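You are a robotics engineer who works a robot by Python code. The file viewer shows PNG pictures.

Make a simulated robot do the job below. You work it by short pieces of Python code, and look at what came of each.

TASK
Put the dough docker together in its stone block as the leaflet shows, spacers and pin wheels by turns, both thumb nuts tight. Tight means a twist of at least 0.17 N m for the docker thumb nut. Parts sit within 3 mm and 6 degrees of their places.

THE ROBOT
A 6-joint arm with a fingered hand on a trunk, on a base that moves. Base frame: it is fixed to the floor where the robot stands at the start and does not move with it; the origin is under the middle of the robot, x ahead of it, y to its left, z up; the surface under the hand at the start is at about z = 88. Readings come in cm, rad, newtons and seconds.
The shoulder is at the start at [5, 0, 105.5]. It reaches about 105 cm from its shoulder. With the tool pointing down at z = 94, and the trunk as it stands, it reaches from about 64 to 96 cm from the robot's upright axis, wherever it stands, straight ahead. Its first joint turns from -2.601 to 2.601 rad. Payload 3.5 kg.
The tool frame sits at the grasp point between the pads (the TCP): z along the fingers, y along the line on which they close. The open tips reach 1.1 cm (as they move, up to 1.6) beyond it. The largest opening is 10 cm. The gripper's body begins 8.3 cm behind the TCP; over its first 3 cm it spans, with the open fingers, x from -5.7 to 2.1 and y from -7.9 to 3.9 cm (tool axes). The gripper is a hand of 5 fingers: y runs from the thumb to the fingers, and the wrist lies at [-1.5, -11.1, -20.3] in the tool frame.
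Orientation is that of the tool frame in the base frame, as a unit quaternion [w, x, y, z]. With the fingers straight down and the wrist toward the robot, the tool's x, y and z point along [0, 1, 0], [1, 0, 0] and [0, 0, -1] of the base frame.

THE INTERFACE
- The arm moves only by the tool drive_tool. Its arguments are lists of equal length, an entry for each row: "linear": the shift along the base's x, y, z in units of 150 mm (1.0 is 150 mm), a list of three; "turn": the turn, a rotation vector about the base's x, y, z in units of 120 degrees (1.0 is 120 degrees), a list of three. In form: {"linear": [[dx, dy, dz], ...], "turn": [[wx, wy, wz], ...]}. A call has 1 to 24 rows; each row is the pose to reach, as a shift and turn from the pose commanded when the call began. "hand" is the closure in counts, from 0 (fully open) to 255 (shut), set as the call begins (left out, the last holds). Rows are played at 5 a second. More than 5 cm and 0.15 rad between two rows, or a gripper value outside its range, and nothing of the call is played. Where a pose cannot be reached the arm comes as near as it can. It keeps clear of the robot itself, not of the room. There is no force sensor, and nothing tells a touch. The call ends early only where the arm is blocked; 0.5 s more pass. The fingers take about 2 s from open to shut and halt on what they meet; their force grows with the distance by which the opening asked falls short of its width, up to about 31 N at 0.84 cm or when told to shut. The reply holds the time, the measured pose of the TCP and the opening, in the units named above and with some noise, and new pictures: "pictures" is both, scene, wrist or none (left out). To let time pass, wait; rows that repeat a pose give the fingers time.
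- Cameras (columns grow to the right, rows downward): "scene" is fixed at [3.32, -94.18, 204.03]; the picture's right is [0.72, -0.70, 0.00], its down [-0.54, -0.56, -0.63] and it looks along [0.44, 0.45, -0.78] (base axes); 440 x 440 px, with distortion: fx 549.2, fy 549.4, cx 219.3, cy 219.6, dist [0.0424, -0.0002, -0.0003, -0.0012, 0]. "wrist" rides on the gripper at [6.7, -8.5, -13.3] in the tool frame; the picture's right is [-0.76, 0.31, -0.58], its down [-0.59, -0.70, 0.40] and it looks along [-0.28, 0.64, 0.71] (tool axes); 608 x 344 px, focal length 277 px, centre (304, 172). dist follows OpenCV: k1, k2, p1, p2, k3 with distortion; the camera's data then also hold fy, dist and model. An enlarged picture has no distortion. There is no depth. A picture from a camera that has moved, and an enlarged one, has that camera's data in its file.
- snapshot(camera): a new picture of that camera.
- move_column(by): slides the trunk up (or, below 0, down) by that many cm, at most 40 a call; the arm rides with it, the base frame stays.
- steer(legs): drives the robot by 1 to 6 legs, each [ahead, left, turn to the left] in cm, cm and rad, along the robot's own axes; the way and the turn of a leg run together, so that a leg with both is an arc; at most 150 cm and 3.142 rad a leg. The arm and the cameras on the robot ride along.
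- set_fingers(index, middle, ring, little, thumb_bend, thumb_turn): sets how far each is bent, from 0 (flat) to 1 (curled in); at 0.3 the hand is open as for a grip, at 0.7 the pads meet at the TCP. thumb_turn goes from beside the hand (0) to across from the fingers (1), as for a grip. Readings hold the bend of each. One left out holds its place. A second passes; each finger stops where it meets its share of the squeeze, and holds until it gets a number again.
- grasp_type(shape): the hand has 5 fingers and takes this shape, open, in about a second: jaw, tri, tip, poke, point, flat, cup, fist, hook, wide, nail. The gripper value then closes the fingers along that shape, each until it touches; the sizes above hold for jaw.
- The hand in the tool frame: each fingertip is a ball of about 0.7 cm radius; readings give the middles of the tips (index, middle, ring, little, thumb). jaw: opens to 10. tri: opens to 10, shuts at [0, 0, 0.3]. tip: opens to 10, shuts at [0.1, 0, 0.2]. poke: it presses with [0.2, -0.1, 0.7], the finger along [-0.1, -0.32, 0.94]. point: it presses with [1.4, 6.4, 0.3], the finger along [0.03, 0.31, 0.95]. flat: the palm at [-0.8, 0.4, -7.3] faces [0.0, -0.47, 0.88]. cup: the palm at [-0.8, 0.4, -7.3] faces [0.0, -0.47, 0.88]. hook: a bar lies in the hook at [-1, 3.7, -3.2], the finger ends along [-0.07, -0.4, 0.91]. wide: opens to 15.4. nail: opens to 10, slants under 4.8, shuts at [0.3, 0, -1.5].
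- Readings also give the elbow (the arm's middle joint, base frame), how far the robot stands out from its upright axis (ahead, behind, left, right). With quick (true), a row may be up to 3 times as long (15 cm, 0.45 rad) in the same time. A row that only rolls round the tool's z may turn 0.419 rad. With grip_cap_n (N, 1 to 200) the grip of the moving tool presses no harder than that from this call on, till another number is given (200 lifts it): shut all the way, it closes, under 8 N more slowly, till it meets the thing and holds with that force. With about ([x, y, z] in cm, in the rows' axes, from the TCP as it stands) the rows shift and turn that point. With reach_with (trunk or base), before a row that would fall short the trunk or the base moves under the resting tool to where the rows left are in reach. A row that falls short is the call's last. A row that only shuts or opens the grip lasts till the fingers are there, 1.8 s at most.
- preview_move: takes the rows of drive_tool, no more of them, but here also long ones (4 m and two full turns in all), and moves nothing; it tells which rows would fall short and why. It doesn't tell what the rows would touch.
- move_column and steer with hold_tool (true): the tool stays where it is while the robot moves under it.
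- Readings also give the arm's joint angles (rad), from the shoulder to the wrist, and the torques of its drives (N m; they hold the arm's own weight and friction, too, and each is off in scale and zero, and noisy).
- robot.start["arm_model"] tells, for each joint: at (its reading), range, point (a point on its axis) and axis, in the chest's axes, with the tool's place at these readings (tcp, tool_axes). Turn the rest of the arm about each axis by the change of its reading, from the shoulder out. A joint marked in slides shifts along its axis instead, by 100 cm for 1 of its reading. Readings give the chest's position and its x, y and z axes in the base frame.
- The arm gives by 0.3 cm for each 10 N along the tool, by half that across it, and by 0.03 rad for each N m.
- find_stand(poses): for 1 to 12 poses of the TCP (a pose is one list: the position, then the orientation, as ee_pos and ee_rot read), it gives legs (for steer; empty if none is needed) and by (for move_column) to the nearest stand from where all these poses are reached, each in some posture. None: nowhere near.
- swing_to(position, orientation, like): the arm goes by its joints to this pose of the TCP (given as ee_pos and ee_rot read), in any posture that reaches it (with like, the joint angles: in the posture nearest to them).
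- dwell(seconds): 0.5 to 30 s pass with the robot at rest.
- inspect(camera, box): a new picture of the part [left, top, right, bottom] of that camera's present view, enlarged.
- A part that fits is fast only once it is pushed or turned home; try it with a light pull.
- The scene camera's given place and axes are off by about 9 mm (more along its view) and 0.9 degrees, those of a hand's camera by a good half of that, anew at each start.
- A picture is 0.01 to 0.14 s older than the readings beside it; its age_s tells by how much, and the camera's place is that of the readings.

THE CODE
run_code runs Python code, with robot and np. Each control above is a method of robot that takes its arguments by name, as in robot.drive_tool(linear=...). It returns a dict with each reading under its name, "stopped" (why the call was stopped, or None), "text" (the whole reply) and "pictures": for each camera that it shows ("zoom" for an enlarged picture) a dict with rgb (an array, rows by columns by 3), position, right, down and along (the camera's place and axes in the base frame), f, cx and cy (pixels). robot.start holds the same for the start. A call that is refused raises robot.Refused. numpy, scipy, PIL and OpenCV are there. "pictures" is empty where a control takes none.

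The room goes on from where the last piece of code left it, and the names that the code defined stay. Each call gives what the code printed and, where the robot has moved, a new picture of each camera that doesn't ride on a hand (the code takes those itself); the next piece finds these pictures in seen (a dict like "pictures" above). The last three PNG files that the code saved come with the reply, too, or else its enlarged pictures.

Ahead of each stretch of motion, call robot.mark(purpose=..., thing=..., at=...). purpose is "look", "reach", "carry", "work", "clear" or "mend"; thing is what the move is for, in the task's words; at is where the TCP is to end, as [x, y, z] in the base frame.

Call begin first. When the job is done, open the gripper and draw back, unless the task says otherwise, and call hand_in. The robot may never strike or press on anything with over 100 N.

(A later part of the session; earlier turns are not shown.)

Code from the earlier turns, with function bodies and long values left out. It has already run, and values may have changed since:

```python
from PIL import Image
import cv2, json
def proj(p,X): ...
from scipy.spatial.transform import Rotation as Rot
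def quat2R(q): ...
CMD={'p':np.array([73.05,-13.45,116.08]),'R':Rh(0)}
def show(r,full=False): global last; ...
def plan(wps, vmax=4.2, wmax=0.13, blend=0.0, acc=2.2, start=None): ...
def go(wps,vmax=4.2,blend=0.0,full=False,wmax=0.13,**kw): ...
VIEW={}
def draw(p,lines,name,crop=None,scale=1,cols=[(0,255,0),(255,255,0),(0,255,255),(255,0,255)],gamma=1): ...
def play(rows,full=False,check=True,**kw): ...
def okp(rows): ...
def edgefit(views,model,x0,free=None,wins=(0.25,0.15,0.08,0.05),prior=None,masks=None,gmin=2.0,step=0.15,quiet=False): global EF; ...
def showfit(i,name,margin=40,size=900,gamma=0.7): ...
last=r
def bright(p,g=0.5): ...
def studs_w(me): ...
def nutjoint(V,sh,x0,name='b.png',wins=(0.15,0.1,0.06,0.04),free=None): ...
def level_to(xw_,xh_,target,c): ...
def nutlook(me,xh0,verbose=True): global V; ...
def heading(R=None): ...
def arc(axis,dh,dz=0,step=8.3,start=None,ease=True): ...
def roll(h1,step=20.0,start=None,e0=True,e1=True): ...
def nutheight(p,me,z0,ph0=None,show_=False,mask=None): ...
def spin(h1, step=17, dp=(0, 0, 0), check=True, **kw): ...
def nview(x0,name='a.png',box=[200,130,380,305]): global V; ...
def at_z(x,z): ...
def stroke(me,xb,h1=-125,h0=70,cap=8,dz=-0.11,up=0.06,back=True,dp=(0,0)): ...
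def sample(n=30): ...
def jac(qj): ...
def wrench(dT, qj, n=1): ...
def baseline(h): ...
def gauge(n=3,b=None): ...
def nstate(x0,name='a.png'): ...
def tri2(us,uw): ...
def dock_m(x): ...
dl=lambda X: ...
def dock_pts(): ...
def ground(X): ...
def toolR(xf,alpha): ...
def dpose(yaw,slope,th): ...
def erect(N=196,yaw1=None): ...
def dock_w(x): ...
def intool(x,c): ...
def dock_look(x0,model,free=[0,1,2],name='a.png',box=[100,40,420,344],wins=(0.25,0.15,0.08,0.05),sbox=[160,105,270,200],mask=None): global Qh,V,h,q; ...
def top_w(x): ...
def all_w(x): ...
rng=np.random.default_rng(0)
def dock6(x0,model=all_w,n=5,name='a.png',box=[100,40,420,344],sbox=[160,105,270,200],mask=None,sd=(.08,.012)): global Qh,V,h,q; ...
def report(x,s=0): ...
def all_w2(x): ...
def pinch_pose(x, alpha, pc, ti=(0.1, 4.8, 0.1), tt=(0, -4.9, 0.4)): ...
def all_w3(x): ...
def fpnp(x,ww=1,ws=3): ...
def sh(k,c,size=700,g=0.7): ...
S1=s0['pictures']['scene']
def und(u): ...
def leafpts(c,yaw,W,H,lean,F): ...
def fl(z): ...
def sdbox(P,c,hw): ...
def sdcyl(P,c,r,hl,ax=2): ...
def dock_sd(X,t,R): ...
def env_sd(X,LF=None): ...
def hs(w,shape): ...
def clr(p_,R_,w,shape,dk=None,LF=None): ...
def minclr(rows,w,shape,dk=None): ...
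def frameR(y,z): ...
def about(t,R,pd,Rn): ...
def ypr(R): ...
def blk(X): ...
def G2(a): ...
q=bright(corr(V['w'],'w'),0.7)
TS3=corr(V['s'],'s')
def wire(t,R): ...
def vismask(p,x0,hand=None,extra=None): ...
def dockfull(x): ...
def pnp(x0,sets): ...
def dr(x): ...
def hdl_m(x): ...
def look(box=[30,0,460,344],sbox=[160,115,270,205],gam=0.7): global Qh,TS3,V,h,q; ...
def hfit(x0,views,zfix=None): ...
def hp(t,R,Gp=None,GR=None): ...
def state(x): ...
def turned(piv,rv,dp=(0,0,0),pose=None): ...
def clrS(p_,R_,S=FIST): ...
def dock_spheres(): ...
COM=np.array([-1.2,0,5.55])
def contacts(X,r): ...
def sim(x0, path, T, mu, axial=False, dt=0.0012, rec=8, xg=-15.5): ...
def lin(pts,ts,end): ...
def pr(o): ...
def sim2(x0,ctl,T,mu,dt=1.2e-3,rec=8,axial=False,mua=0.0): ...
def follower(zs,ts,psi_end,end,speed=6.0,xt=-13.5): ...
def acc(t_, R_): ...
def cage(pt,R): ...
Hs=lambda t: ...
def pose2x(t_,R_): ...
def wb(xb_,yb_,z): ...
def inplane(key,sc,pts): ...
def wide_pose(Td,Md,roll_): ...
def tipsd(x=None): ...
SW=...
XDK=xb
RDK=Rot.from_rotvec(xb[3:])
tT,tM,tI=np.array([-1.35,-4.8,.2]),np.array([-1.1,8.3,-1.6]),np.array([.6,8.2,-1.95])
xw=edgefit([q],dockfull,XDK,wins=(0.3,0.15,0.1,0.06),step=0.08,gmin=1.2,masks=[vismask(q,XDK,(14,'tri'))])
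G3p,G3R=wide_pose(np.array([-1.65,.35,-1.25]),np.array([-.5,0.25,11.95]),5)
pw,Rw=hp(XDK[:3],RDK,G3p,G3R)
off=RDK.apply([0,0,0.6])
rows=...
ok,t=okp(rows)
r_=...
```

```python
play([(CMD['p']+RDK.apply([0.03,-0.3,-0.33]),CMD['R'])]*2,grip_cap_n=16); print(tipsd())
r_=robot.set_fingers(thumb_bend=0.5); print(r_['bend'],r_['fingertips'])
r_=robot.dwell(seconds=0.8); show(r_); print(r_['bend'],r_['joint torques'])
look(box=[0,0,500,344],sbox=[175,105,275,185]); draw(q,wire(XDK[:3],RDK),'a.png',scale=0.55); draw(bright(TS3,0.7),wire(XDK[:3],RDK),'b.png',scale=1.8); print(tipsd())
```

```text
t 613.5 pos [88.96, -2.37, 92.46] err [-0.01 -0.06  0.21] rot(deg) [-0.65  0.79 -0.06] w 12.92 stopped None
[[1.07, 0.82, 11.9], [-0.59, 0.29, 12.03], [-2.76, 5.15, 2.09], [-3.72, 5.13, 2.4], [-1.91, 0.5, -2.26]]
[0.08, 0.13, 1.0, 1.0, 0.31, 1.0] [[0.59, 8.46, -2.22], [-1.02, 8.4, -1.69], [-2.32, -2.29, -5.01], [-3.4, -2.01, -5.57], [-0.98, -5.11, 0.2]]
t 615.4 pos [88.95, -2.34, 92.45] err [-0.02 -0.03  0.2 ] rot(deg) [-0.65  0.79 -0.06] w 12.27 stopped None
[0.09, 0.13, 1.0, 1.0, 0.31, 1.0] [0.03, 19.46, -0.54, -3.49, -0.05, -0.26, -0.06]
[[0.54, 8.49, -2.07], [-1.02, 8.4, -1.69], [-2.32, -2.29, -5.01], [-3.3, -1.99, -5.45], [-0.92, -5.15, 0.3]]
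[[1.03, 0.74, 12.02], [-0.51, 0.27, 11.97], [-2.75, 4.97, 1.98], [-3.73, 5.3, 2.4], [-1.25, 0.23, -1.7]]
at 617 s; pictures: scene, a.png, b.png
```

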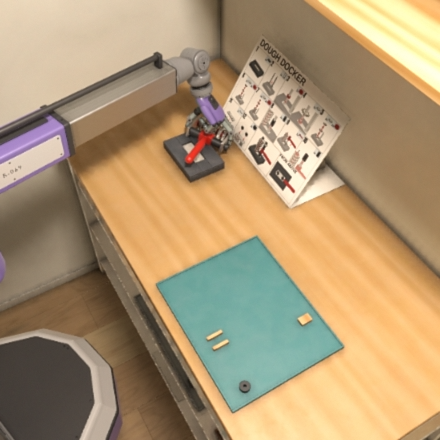

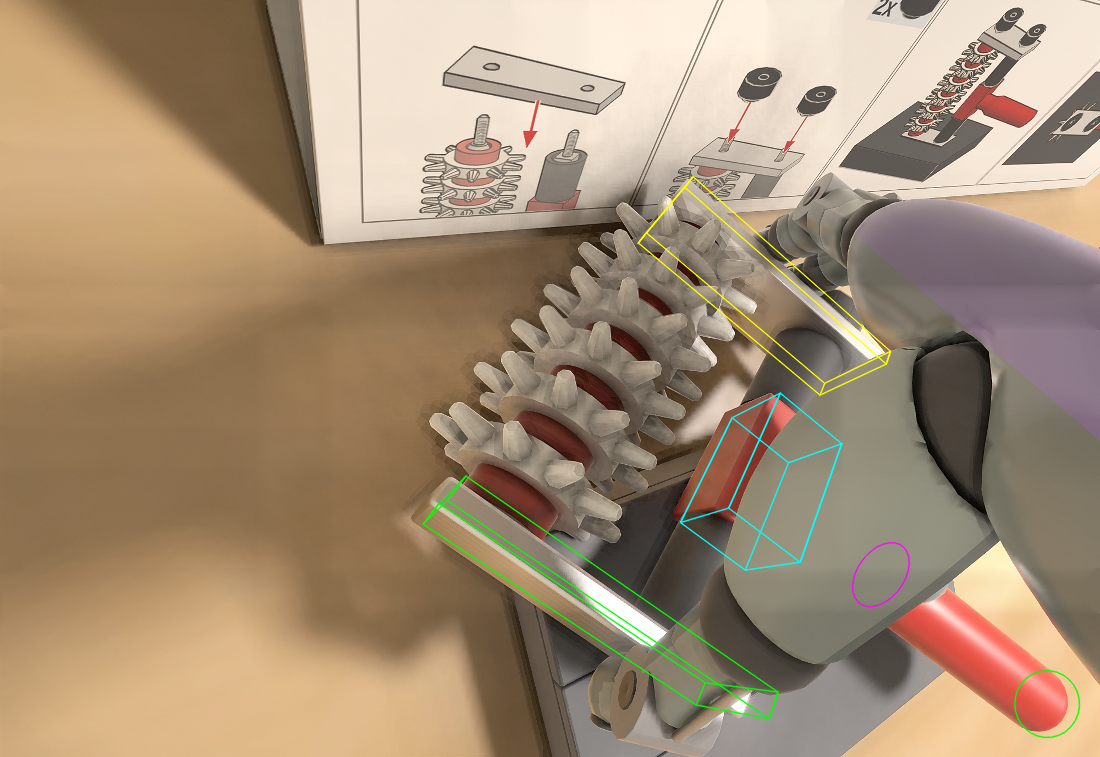

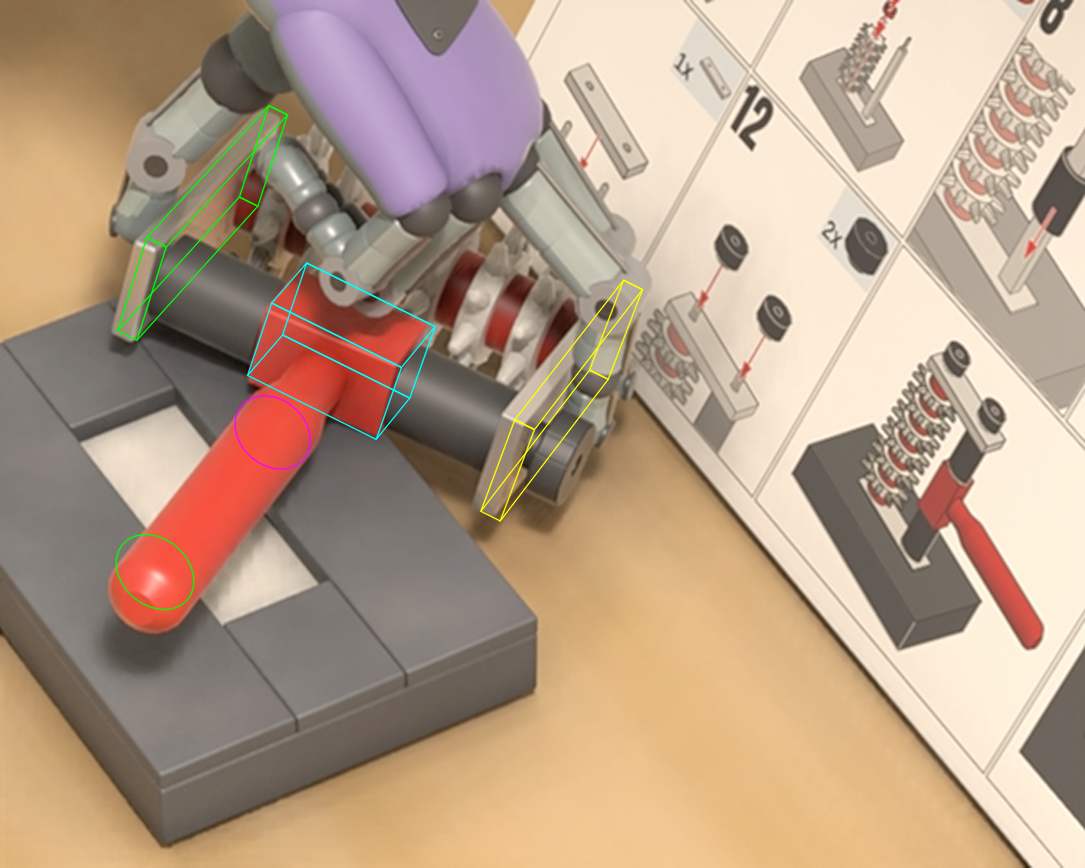

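```python
def wfit(x0,hand=(13,'tri'),both=True,wins=(0.25,0.15,0.1,0.06),n=3):
    best=None; R_=Rot.from_rotvec(x0[3:])
    for k in range(n):
        dR=Rot.from_rotvec(rng.normal(0,0.02,3)*(k>0)); c=x0[:3]+R_.apply(COM); xs=np.r_[c+dR.apply(x0[:3]-c)+rng.normal(0,0.1,3)*(k>0),(dR*R_).as_rotvec()]
        vs=[q,TS3] if both else [q]
        x=edgefit(vs,dockfull,xs,wins=wins,step=0.08,gmin=1.2,masks=[vismask(v,xs,hand) for v in vs],quiet=True); sc=0
        for p,X,m in EF:
            if len(X)==len(m[0]): sc+=int(((abs(((proj(p,X)-m[0])*m[1]).sum(1)/m[3])<0.025)&m[2]).sum())
        if best is None or sc>best[0]: best=(sc,x,showfit(0,None,size=900,margin=120,gamma=1),showfit(1,None,size=800,margin=80) if both else None)
    Image.fromarray(best[2]).save('a.png')
    if both: Image.fromarray(best[3]).save('b.png')
    print('score',best[0],end=' '); dr(best[1]); return best[1]
x0=XDK.copy(); x0[:3]+=RDK.apply([0.05,0,-0.25]); XDK=wfit(x0); RDK=Rot.from_rotvec(XDK[3:]); print(tipsd())
robot.mark(purpose='mend',thing='fallen docker: lift it onto the block',at=[float(v) for v in CMD['p']+[0,0,1]])
go([(CMD['p']+[0,0,1.0],None)],vmax=0.3); print(last['bend'],last['joint torques'])
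look(box=[0,0,500,344],sbox=[175,105,275,185]); x0=XDK.copy(); x0[2]+=0.8; x1=wfit(x0,wins=(0.4,0.25,0.15,0.08)); print(tipsd(x1))
```

```text
score 266 [87.92  0.97 93.24] yaw,slope,th [ 22.  -15.9 -11.6] handle [82.78 -6.59 94.32] top [91.39 -9.25 91.11]
[[1.19, 0.68, 12.18], [-0.33, 0.15, 12.17], [-3.08, 4.88, 2.32], [-4.06, 5.16, 2.78], [-1.48, 0.26, -1.47]]
t 618.0 pos [88.98, -2.48, 93.29] err [ 0.01 -0.17  0.04] rot(deg) [-0.62  0.68 -0.08] w 11.91 stopped None
[0.1, 0.13, 1.0, 1.0, 0.32, 1.0] [-0.01, 19.95, -0.08, -2.64, -0.02, -0.18, -0.13]
[[0.59, 8.3, -2.05], [-1.05, 8.44, -1.68], [-2.32, -2.29, -5.01], [-3.18, -1.97, -5.48], [-0.8, -4.79, 0.39]]
score 275 [87.93  1.02 93.22] yaw,slope,th [ 22.5 -15.3 -11.6] handle [82.85 -6.6  94.21] top [91.52 -9.16 91.08]
[[0.81, 1.49, 12.02], [-0.77, 0.94, 12.22], [-3.34, 5.74, 2.32], [-4.21, 6.06, 2.78], [-1.58, 0.98, -1.14]]
at 618 s; pictures: scene, a.png, b.png
```

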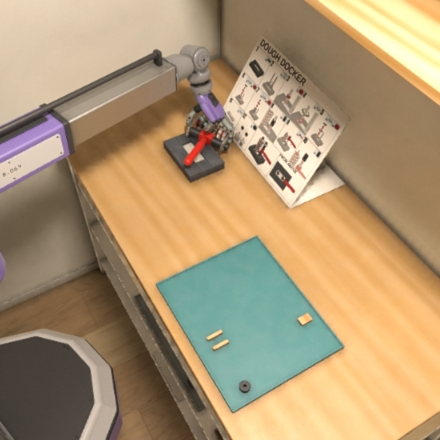

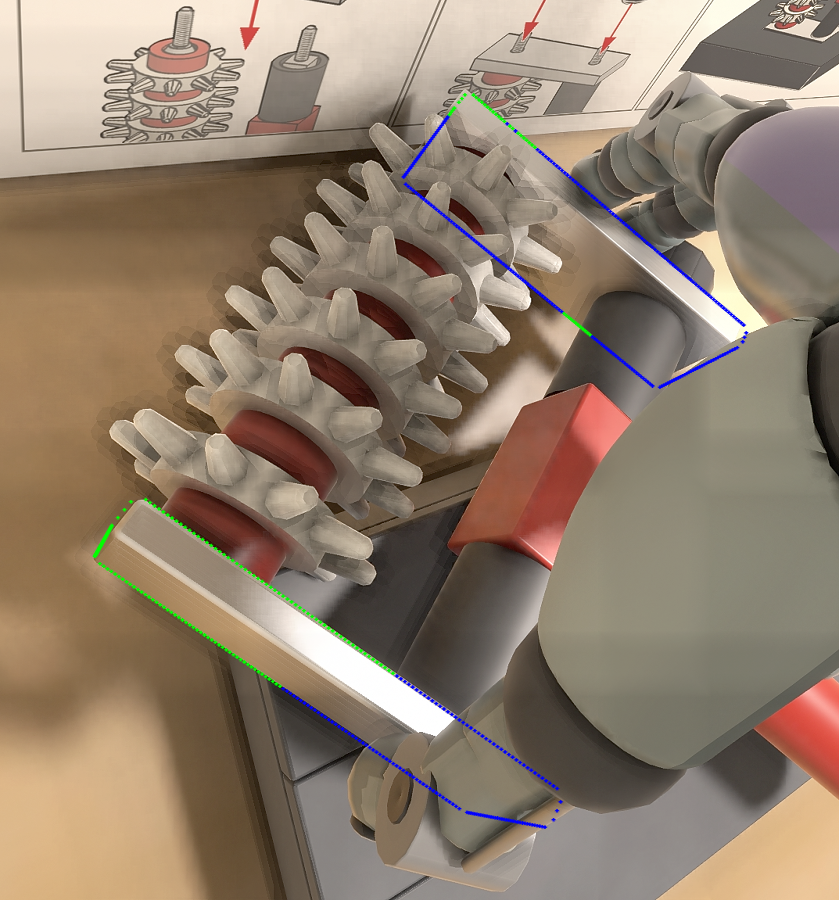

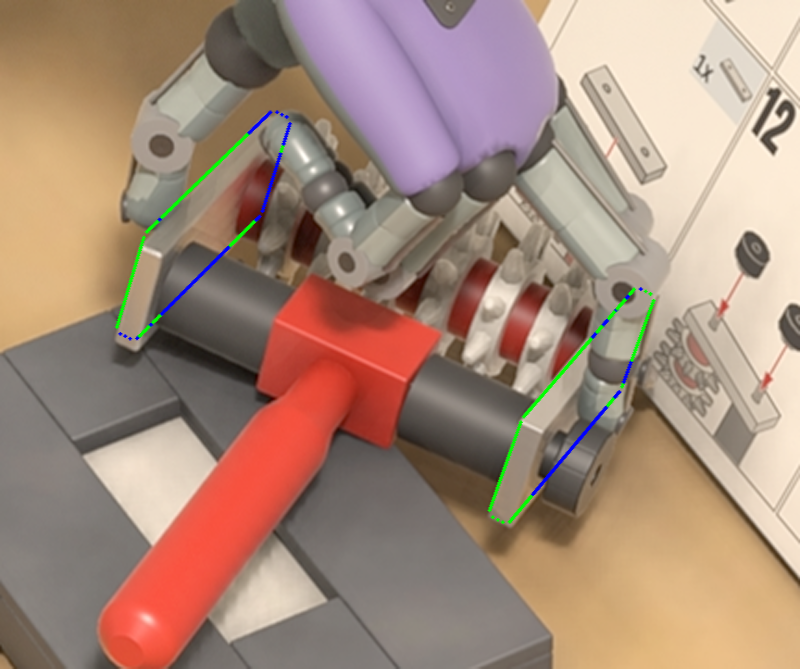

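```python
XDK=x1; RDK=Rot.from_rotvec(x1[3:]); f=np.array(last['fingertips']); Rm=quat2R(last['ee_rot']); pM=np.array(last['ee_pos'])+Rm.apply(f[1])
tg=turned(pM,RDK.apply([0,0,-np.radians(7)]),RDK.apply([0.1,-0.45,-0.1])); print(tg[0]-CMD['p'],okp([tg])[0])
robot.mark(purpose='mend',thing='fallen docker: clamp it by its end faces',at=[float(v) for v in tg[0]])
go([tg],vmax=0.4,wmax=0.05,grip_cap_n=28); print(last['bend'],last['fingertips']); print(tipsd())
r_=robot.set_fingers(thumb_bend=0.55); print(r_['bend'],r_['fingertips'])
r_=robot.dwell(seconds=0.8); show(r_); print(r_['bend'],r_['joint torques'])
look(box=[0,0,500,344],sbox=[175,105,275,185]); x1=wfit(XDK); print(tipsd(x1))
```

```text
[-0.14  0.16 -0.47] True
t 619.6 pos [88.56, -2.1, 92.9] err [-0.27  0.05  0.13] rot(deg) [-0.74  0.44 -0.24] w 11.99 stopped None
[0.09, 0.13, 1.0, 1.0, 0.33, 1.0] [[0.61, 8.33, -2.14], [-0.99, 8.43, -1.74], [-2.32, -2.29, -5.01], [-3.32, -1.97, -5.5], [-0.8, -4.79, 0.39]]
[[0.76, 0.91, 11.65], [-0.84, 0.53, 11.8], [-2.86, 5.52, 1.88], [-3.82, 5.96, 2.35], [-1.66, 0.58, -1.56]]
[0.06, 0.11, 0.99, 1.0, 0.41, 1.0] [[0.53, 8.71, -2.49], [-1.0, 8.71, -1.73], [-2.32, -2.29, -5.01], [-3.41, -2.02, -5.49], [-0.99, -4.42, 0.23]]
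t 621.4 pos [88.56, -2.15, 92.95] err [-0.27 -0.    0.18] rot(deg) [-0.83  0.31 -0.24] w 11.8 stopped None
[0.06, 0.11, 0.99, 1.0, 0.43, 1.0] [0.35, 17.23, -0.44, -3.12, -0.21, -0.29, -0.07]
[[0.55, 8.74, -2.39], [-0.94, 8.76, -1.84], [-2.32, -2.29, -5.01], [-3.37, -2.03, -5.49], [-0.95, -4.23, 0.27]]
score 352 [87.89  0.83 93.07] yaw,slope,th [ 23.8 -12.2 -11.8] handle [82.94 -6.91 93.63] top [91.8  -9.21 90.87]
[[0.44, 1.25, 11.97], [-1.09, 0.8, 11.96], [-2.61, 5.83, 1.64], [-3.61, 6.32, 2.02], [-1.65, 0.87, -1.19]]
at 625 s; pictures: scene, a.png, b.png
```

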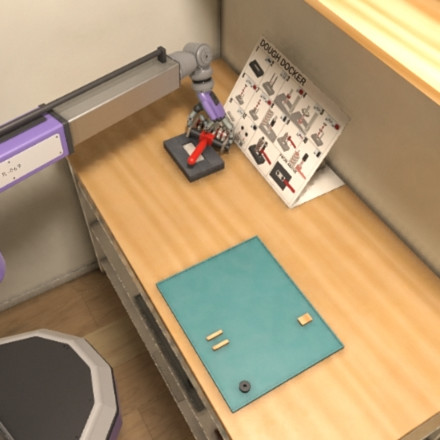

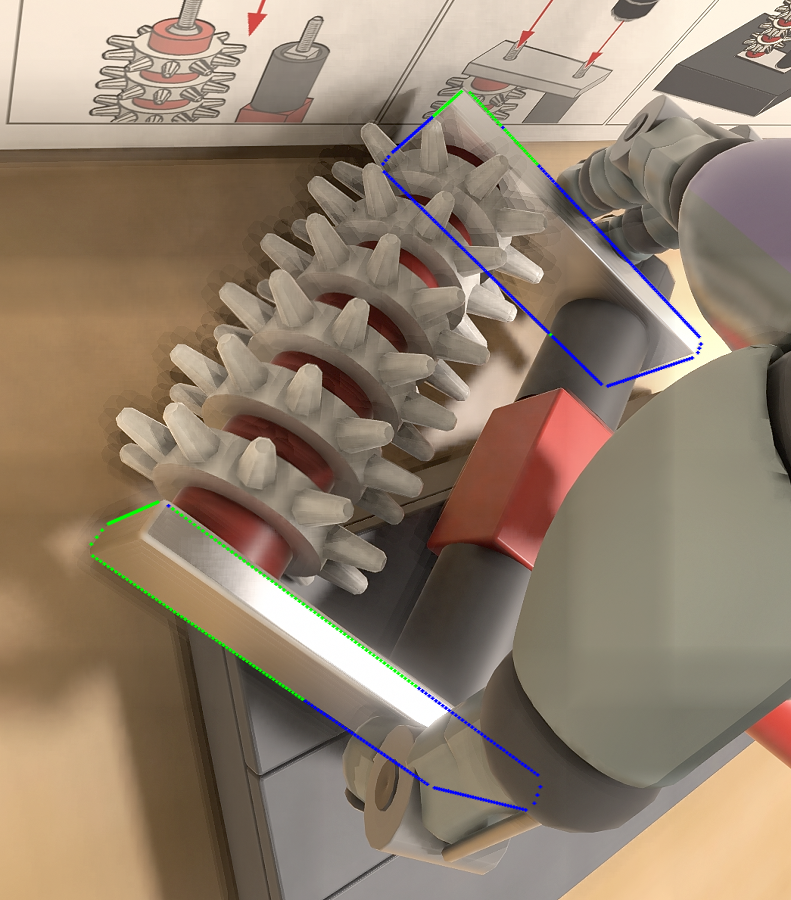

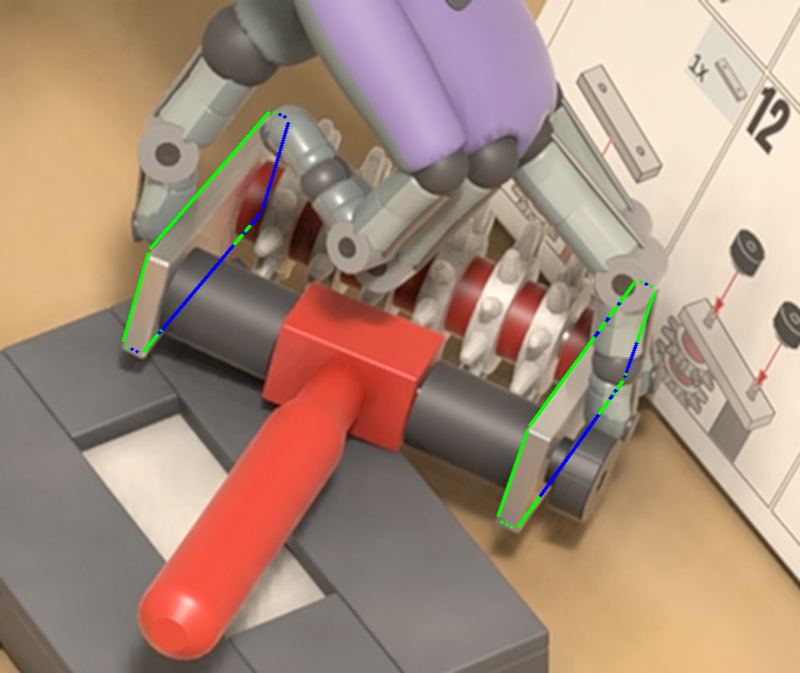

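```python
XDK=x1; RDK=Rot.from_rotvec(x1[3:])
robot.mark(purpose='mend',thing='fallen docker: lift it onto the block',at=[float(v) for v in CMD['p']+[0,0,1]])
go([(CMD['p']+[0,0,1.0],None)],vmax=0.3); print(last['bend'],last['joint torques'])
look(box=[0,0,500,344],sbox=[175,105,275,185]); x0=XDK.copy(); x0[2]+=0.4; x1=wfit(x0,wins=(0.5,0.25,0.15,0.08),n=4); print(tipsd(x1))
```

```text
t 626.4 pos [88.63, -2.12, 93.99] err [-0.2   0.03  0.22] rot(deg) [-0.85  0.41 -0.22] w 10.77 stopped None
[0.1, 0.12, 0.99, 1.0, 0.45, 1.0] [0.41, 18.07, -0.32, -3.18, 0.16, -0.37, -0.11]
[[0.64, 8.31, -1.98], [-1.1, 8.5, -1.7], [-2.32, -2.29, -5.01], [-3.37, -2.03, -5.49], [-1.01, -3.79, 0.23]]
score 196 [87.51  0.73 93.19] yaw,slope,th [ 25.1 -20.   -7.7] handle [83.02 -7.07 95.14] top [91.69 -9.36 91.82]
[[0.55, 1.09, 11.44], [-1.15, 0.63, 11.63], [-3.24, 6.29, 2.02], [-4.31, 6.61, 2.43], [-1.68, 1.67, -0.75]]
at 627 s; pictures: scene, a.png, b.png
```

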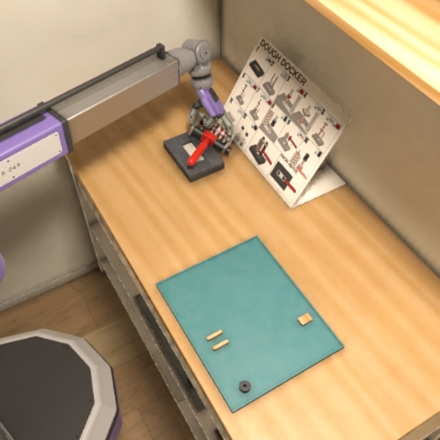

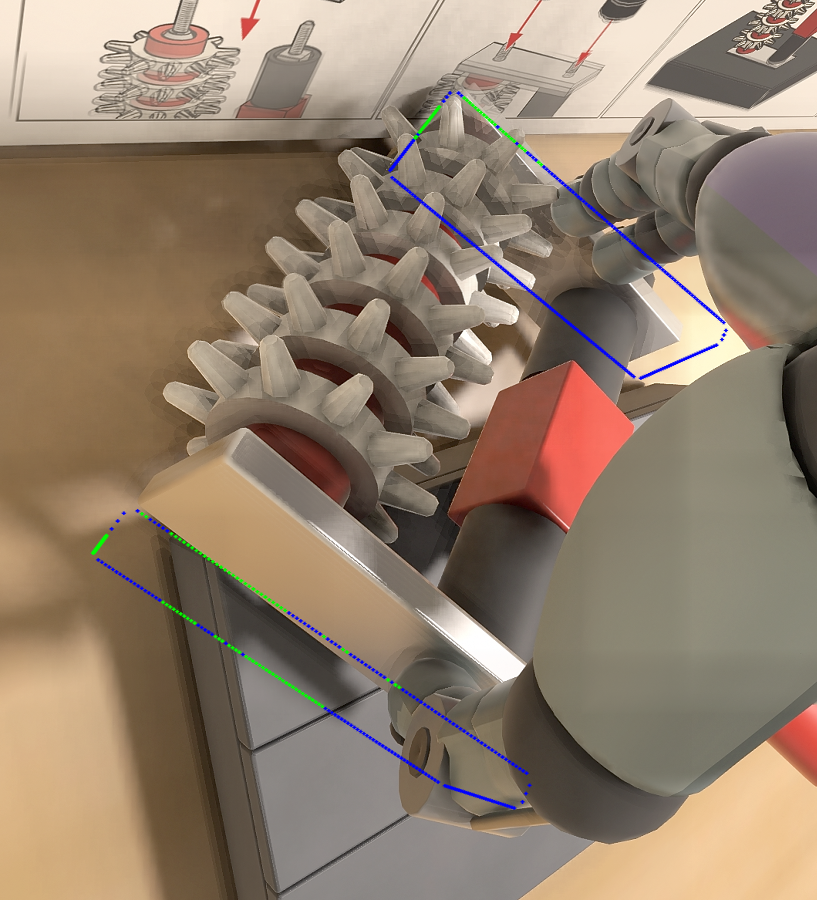

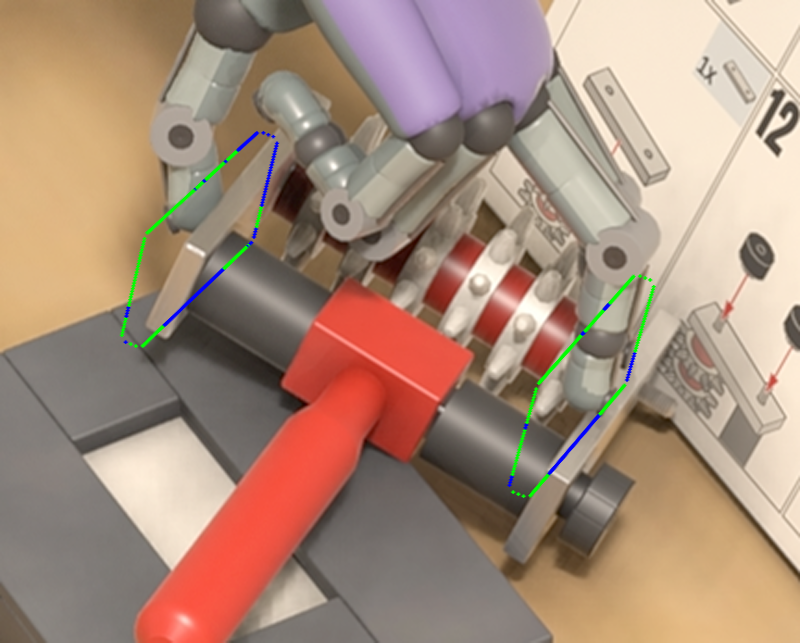

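```python
for i in range(3):
    r_=robot.dwell(seconds=0.5); print(r_['joint torques'])
show(r_); look(box=[0,0,500,344],sbox=[175,105,285,195]); draw(q,[],'a.png',scale=0.55); draw(bright(TS3,0.7),[],'b.png',scale=1.6)
```

```text
[1.84, 17.55, -0.64, -0.91, -0.29, 0.03, -0.05]
[1.15, 18.16, -0.49, -1.09, -0.27, 0.14, -0.05]
[1.16, 17.81, -0.45, -1.26, -0.06, 0.01, -0.13]
t 628.9 pos [88.63, -2.1, 93.85] err [-0.2   0.05  0.08] rot(deg) [-0.85  0.41 -0.22] w 10.07 stopped None
[[0.64, 8.31, -1.98], [-1.11, 8.46, -1.73], [-2.28, -2.17, -5.02], [-3.33, -1.97, -5.51], [-1.03, -3.03, -0.04]]
at 629 s; pictures: scene, a.png, b.png
```

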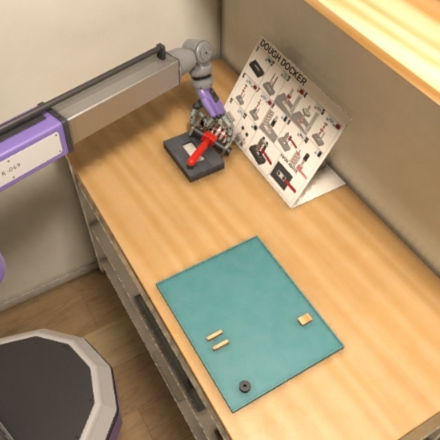

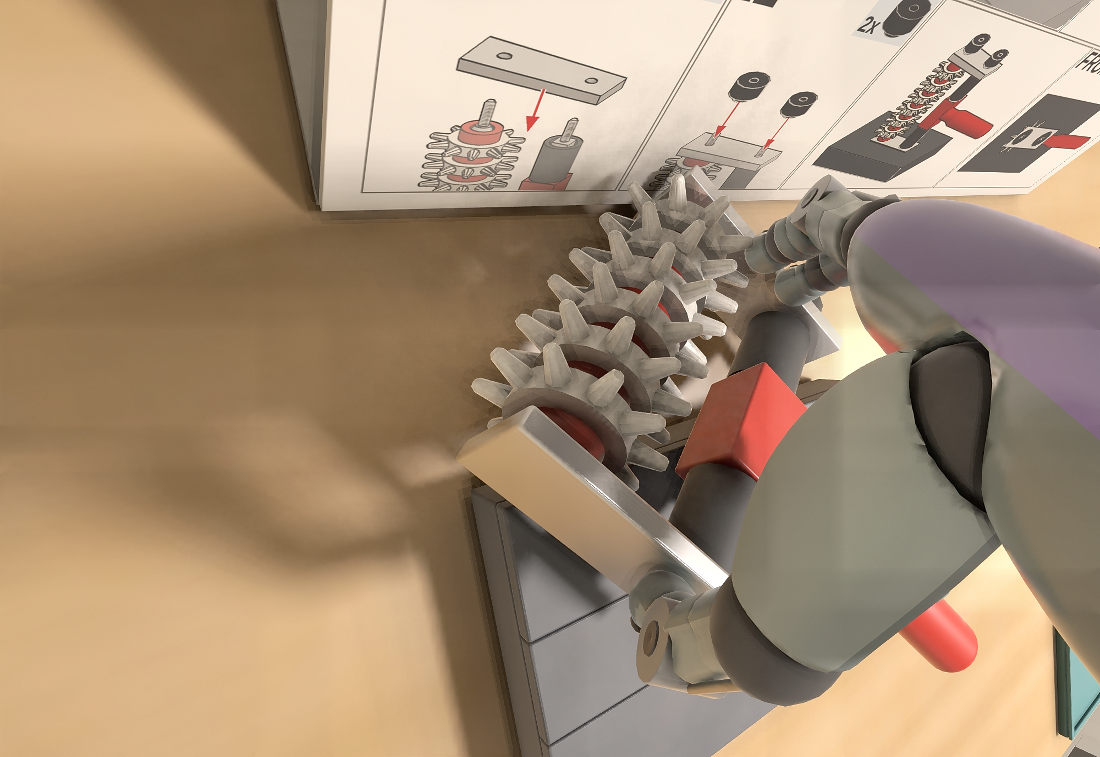

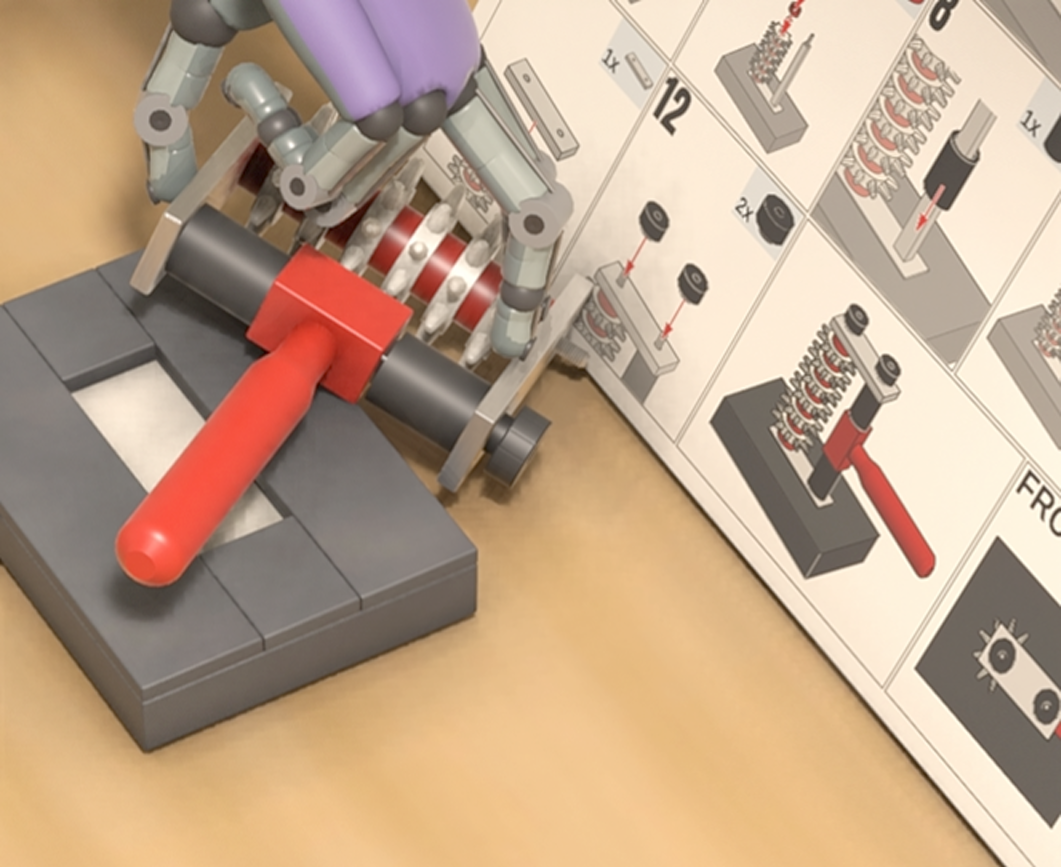

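```python
robot.mark(purpose='mend',thing='fallen docker: let it settle',at=[float(v) for v in CMD['p']])
r_=robot.set_fingers(thumb_bend=0.25); print(r_['bend'],r_['fingertips'])
r_=robot.dwell(seconds=0.7); show(r_); print(r_['joint torques'])
look(box=[0,0,500,344],sbox=[175,105,285,195]); draw(q,[],'a.png',scale=0.55); draw(bright(TS3,0.7),[],'b.png',scale=1.6)
S2=robot.snapshot(camera='scene')['pictures']['scene']
a=cv2.resize(S1['rgb'][20:220,200:370],None,fx=4,fy=4,interpolation=cv2.INTER_CUBIC); b=cv2.resize(S2['rgb'][20:220,200:370],None,fx=4,fy=4,interpolation=cv2.INTER_CUBIC)
Image.fromarray(np.hstack([a,b])).save('c.png')
```

```text
[0.1, 0.13, 1.0, 1.0, 0.32, 1.0] [[0.64, 8.31, -1.98], [-1.11, 8.46, -1.73], [-2.28, -2.17, -5.02], [-3.21, -1.98, -5.42], [-1.63, -5.29, 0.05]]
t 630.8 pos [88.75, -2.13, 93.83] err [-0.08  0.02  0.06] rot(deg) [-0.96  0.39 -0.2 ] w 12.25 stopped None
[0.32, 18.3, -0.26, -2.93, 0.25, -0.31, -0.12]
[[0.64, 8.31, -1.98], [-1.11, 8.46, -1.73], [-2.28, -2.17, -5.02], [-3.21, -1.98, -5.42], [-1.6, -5.15, 0.12]]
at 631 s; pictures: scene, a.png, b.png, c.png
```

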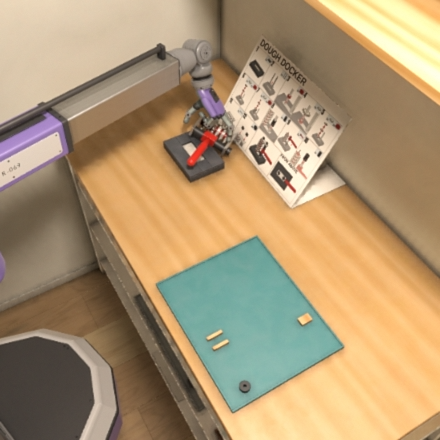

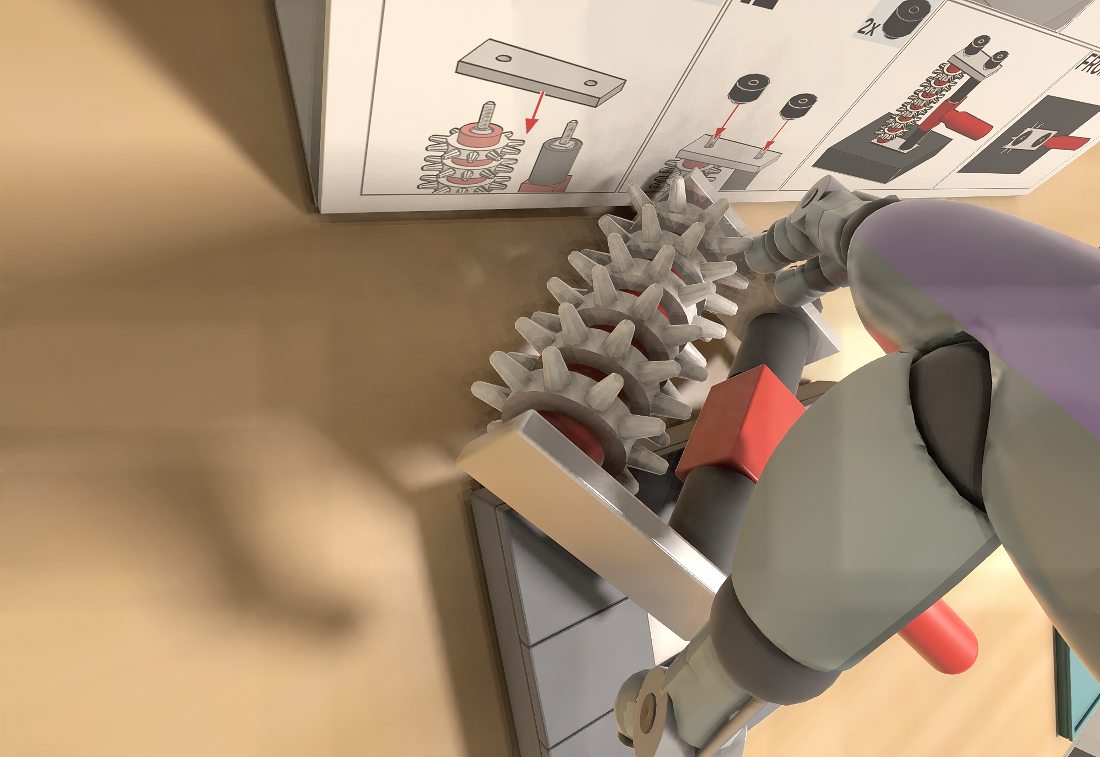

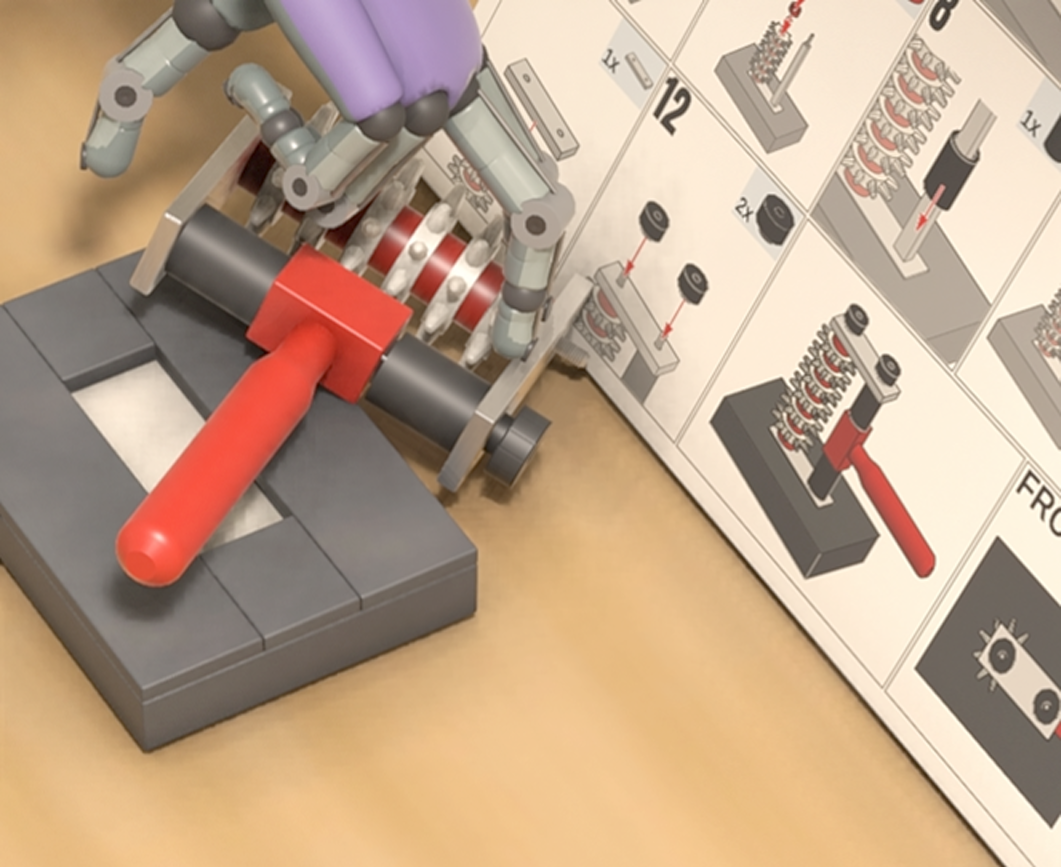

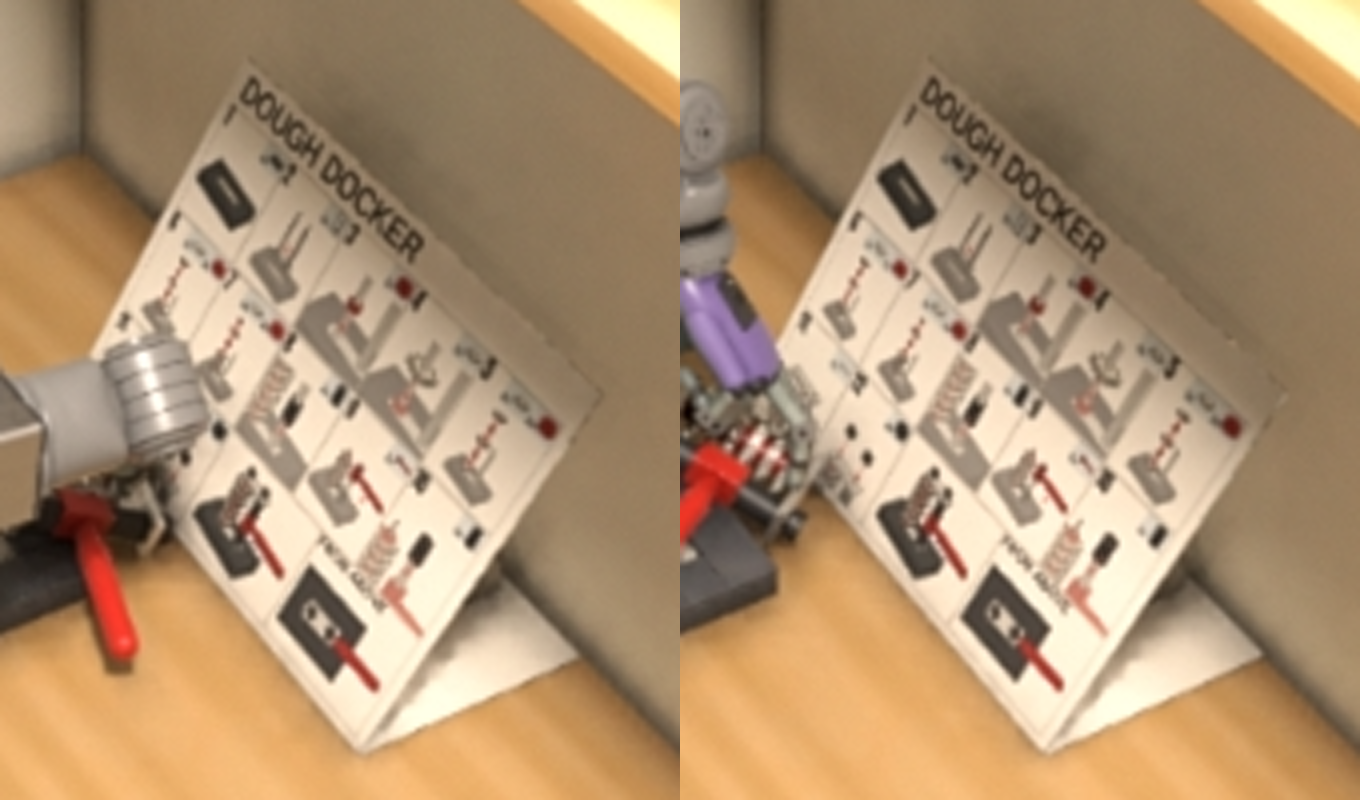

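```python
Ls=[((-4.3,1.6,-.6),(164,212)),((-4.3,1.6,0),(182,222)),((-4.3,-1.6,-.6),(131,285)),((-4.3,-1.6,0),(148,295)),((4.3,1.6,10.7),(578,274)),((4.3,1.6,11.3),(593,282)),((-4.3,1.6,10.7),(476,408)),((-4.3,1.6,11.3),(493,418)),((-4.3,-1.6,10.7),(440,482)),((-4.3,-1.6,11.3),(456,492))]
Lw=[((4.3,1.6,-.6),(520,430)),((4.3,1.6,0),(534,410)),((4.3,-1.6,-.6),(456,462)),((4.3,1.6,11.3),(696,168)),((-4.3,1.6,11.3),(840,346)),((-4.3,1.6,10.7),(836,352))]
xb=pnp(XDK,[(q,0.55,.25,Lw),(TS3,1.6,.8,Ls)]); dr(xb); xb=wfit(xb,wins=(0.15,0.1,0.06)); state(xb); XDK=xb; RDK=Rot.from_rotvec(xb[3:]); print(tipsd(),blk(xb[:3]+RDK.apply(COM)),acc(xb[:3],RDK))
# what the shoulder drive read while parts were carried
for k,v in VIEW.items():
    r_=v.get('r')
    if r_ and 'joint torques' in r_ and (r_['clock']<75 or 340<r_['clock']<412): print(k,r_['clock'],r_['shape'],r_['gripper_width'],np.round(r_['ee_pos'],1).tolist(),r_['joint torques'])
```

```text
rms 0.94 max 2.4
[88.17 -0.39 94.18] yaw,slope,th [ 22.3  -9.4 -20.4] handle [82.8  -7.86 93.64] top [ 91.5  -10.17  90.4 ]
score 324 [88.26 -0.33 94.26] yaw,slope,th [ 22.   -9.2 -20.5] handle [82.86 -7.76 93.68] top [ 91.55 -10.11  90.46]
table 0.14 at [ 4.3 -1.6 11.3]
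block 0.15 at [-4.  -1.2  7.2]
leaf 0.34 at [ 4.3 -1.6 11.3]
handle in tool [array([-6.91,  3.11,  1.08]), array([-12.85,   2.86,   1.84])] axes in tool [[0.99, 0.04, -0.13], [-0.13, -0.01, -0.99], [-0.04, 1.0, -0.0]]
[[1.09, 2.02, 10.18], [-0.67, 2.0, 10.4], [-1.86, 5.51, -0.15], [-2.72, 6.02, 0.08], [-1.96, 0.35, -3.18]] [ 1.58 -7.16  1.43] [1.2 1.5 3.5]
v0 0.0 jaw 9.99 [73.1, -13.4, 116.0] [-0.01, 15.06, -0.49, 10.02, 0.68, 0.56, -0.1]
v1 3.6 tri 9.99 [60.2, -45.4, 112.7] [-0.34, 17.62, -0.05, 7.66, 1.12, 0.11, -0.04]
v2 7.8 tri 8.68 [57.2, -54.1, 103.7] [-0.34, 18.52, -0.45, -0.68, 1.19, -0.08, -0.08]
v3 10.9 tri 3.02 [57.1, -54.3, 99.6] [-0.21, 18.72, -0.11, -1.64, 1.24, -0.12, -0.04]
v3b 10.9 tri 3.02 [57.1, -54.3, 99.6] [-0.21, 18.72, -0.11, -1.64, 1.24, -0.12, -0.04]
v4 15.4 tip 9.6 [57.1, -55.7, 104.2] [-0.3, 18.91, -0.39, -0.23, 1.27, -0.14, -0.06]
v5 18.3 tip 2.7 [57.5, -55.9, 100.0] [-0.1, 18.84, -0.36, -1.81, 1.28, -0.11, -0.15]
v6 20.2 tip 0.71 [57.4, -55.9, 100.0] [-0.43, 19.24, 0.12, -1.41, 1.34, -0.16, -0.09]
v7 21.8 tip 0.63 [57.6, -55.8, 103.8] [0.21, 19.9, 0.03, -0.3, 1.49, -0.28, -0.16]
v8 26.4 tip 0.65 [80.9, -8.1, 102.4] [-0.05, 19.41, -0.47, -1.35, 1.65, -0.25, -0.14]
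v9 27.7 tip 0.65 [80.9, -8.1, 102.2] [0.28, 19.59, -0.19, -0.74, 1.48, -0.19, -0.03]
v9b 27.7 tip 0.65 [80.9, -8.1, 102.2] [0.28, 19.59, -0.19, -0.74, 1.48, -0.19, -0.03]
v10 29.0 tip 0.18 [80.9, -8.1, 102.1] [0.04, 20.13, -0.43, -1.76, 1.62, -0.19, -0.11]
v11 31.2 tip 0.31 [80.0, -7.8, 102.4] [0.03, 20.37, -0.26, -0.74, 1.41, -0.36, -0.03]
v12 32.8 tip 0.31 [80.8, -7.7, 102.3] [0.43, 19.66, 0.19, -1.15, 1.41, -0.22, -0.1]
v13 34.1 tip 0.31 [80.7, -8.0, 102.3] [-0.56, 18.59, -0.49, -1.86, 1.46, -0.23, -0.12]
v14 35.6 tip 0.37 [81.0, -7.9, 102.1] [-0.9, 13.14, -0.01, -2.16, 0.54, -0.35, -0.1]
v15 37.5 tip 0.42 [81.5, -8.9, 102.0] [0.85, 15.03, -0.88, -2.44, 0.39, -0.54, -0.15]
v16 38.8 tip 0.41 [81.8, -9.0, 102.0] [-0.36, 20.99, -0.19, -0.4, 1.5, -0.15, -0.16]
v17 40.5 tip 0.4 [81.1, -8.0, 101.5] [-0.69, 19.52, -0.36, -1.39, 1.27, -0.22, -0.01]
v18 43.3 tip 2.74 [80.9, -8.1, 105.9] [-0.71, 18.93, -0.46, 1.01, 1.19, 0.0, -0.12]
v19 47.4 tip 3.41 [59.3, -47.7, 92.6] [-0.71, 16.52, -0.62, -4.26, 0.9, 0.28, -0.05]
v20 48.3 tip 3.48 [59.3, -47.8, 90.0] [-0.41, 15.3, -0.82, -5.19, 0.76, 0.08, -0.07]
v21 51.2 tip 0.31 [59.1, -47.7, 92.4] [0.31, 17.0, -0.54, -4.45, 0.95, 0.25, -0.06]
v22 55.1 nail 3.45 [59.1, -47.7, 92.4] [-0.02, 16.22, -0.44, -4.75, 0.87, 0.34, -0.1]
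v23 57.2 nail 3.45 [58.7, -47.8, 89.7] [0.11, 16.47, -0.11, -5.62, -0.03, 0.49, -0.1]
v24 58.3 nail 3.47 [59.0, -47.8, 88.2] [0.43, 13.09, -0.38, -6.53, 0.12, -0.07, -0.22]
v25 60.1 nail 1.7 [59.0, -47.8, 88.1] [-0.48, 14.05, -0.41, -6.23, 0.2, -0.1, -0.1]
v26 61.3 nail 1.64 [58.9, -47.8, 90.5] [-1.09, 16.32, -0.27, -6.16, 0.05, 0.26, -0.08]
v27 65.8 nail 1.61 [82.1, -2.8, 103.4] [-0.08, 18.0, -0.69, -0.14, 0.28, 0.45, -0.15]
v28 66.7 nail 1.61 [82.2, -3.0, 101.5] [0.09, 17.94, -0.96, -1.21, 0.34, 0.52, -0.15]
v29 69.5 nail 3.43 [82.2, -3.1, 100.3] [0.2, 16.73, -0.51, -1.65, 0.27, 0.44, -0.02]
v30 74.1 nail 4.74 [54.4, -38.7, 90.0] [0.12, 14.97, 0.09, -5.85, 1.22, -0.14, -0.02]
v92 344.9 tri 9.76 [64.5, -58.5, 96.0] [-0.31, 19.24, -0.26, -2.31, 0.89, 0.45, -0.07]
v93 346.5 tri 3.75 [64.6, -58.4, 91.4] [0.38, 19.16, -0.16, -4.75, 0.8, 0.35, -0.11]
v94 348.9 tri 1.67 [64.5, -58.4, 91.4] [0.06, 18.59, 0.21, -4.77, 0.75, 0.27, -0.03]
v95 350.2 tri 1.67 [64.6, -58.4, 94.2] [-0.03, 20.01, -0.16, -3.74, 0.86, 0.35, -0.08]
v96 355.7 tri 1.51 [79.6, -13.4, 106.2] [-0.77, 17.01, 0.07, 1.39, 0.4, 0.59, -0.03]
v97 356.7 tri 1.52 [79.7, -13.4, 104.7] [-0.01, 17.63, -0.13, 0.67, 0.53, 0.47, -0.1]
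v98 358.1 tri 1.52 [79.6, -13.4, 103.5] [0.07, 17.36, -0.2, 0.31, 0.44, 0.57, -0.07]
v99 359.5 tri 1.52 [79.7, -13.4, 100.4] [-0.26, 16.7, -0.48, -1.61, 0.46, 0.57, -0.06]
v100 361.1 tri 1.52 [79.8, -13.5, 97.0] [-0.61, 18.0, -0.52, -2.89, 0.31, 0.58, -0.15]
v101 361.5 tri 1.55 [79.8, -13.4, 96.8] [-0.62, 16.9, -0.54, -2.53, 0.46, 0.58, -0.03]
v102 363.5 tri 3.77 [79.8, -13.5, 96.7] [0.05, 17.22, -0.46, -2.52, 0.42, 0.53, -0.04]
v103 371.3 nail 3.75 [41.8, -62.0, 92.2] [-0.33, 16.7, -0.24, -5.05, 0.87, 0.28, -0.05]
v104 374.9 nail 1.91 [41.7, -61.7, 90.0] [-0.31, 16.05, 0.07, -5.35, 0.88, 0.21, -0.07]
v105 380.9 nail 1.9 [80.9, -8.2, 104.9] [-0.17, 16.51, 0.05, -0.08, 0.37, 0.52, -0.06]
v106 381.8 nail 1.9 [81.0, -8.2, 103.4] [-0.34, 16.54, -0.3, -0.43, 0.29, 0.53, -0.02]
v107 382.5 nail 1.9 [81.0, -8.1, 103.2] [-0.3, 16.76, -0.08, -0.61, 0.32, 0.5, -0.06]
v108 383.6 nail 1.9 [80.7, -8.1, 102.4] [-0.33, 17.12, -0.02, -1.26, 0.3, 0.55, -0.09]
v109 384.6 nail 1.9 [80.7, -8.1, 101.0] [-0.22, 16.34, -0.35, -1.45, 0.32, 0.55, -0.1]
v110 392.4 tri 9.78 [44.2, -53.1, 94.2] [-0.07, 15.57, -0.55, -4.44, -0.25, 0.01, 0.0]
v111 394.0 tri 10.0 [44.2, -53.0, 90.4] [-0.04, 15.02, 0.03, -5.91, -0.32, 0.16, -0.12]
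v112 396.3 tri 8.4 [44.1, -53.0, 90.4] [-0.57, 14.2, 0.0, -5.38, -0.18, 0.0, -0.06]
v113 397.4 tri 8.4 [44.1, -52.9, 92.7] [-0.07, 14.93, -0.7, -5.13, -0.34, 0.15, -0.05]
v114 403.3 tri 8.25 [79.8, -4.9, 105.2] [-0.24, 18.81, -0.07, 0.09, -0.39, -0.32, -0.03]
v115 404.5 tri 8.25 [81.4, -5.4, 104.4] [-0.3, 19.22, -0.63, -0.09, -0.46, -0.35, -0.02]
v116 405.7 tri 8.24 [81.5, -5.4, 103.5] [-0.21, 19.02, 0.13, -0.42, -0.41, -0.29, -0.07]
v117 406.6 tri 8.18 [81.5, -5.4, 102.5] [-0.43, 18.82, -0.19, -0.6, -0.37, -0.34, -0.03]
v118 408.7 tri 10.01 [81.6, -5.4, 102.2] [-0.1, 18.92, -0.31, -0.6, -0.42, -0.36, -0.07]
at 631 s; pictures: a.png, b.png
```

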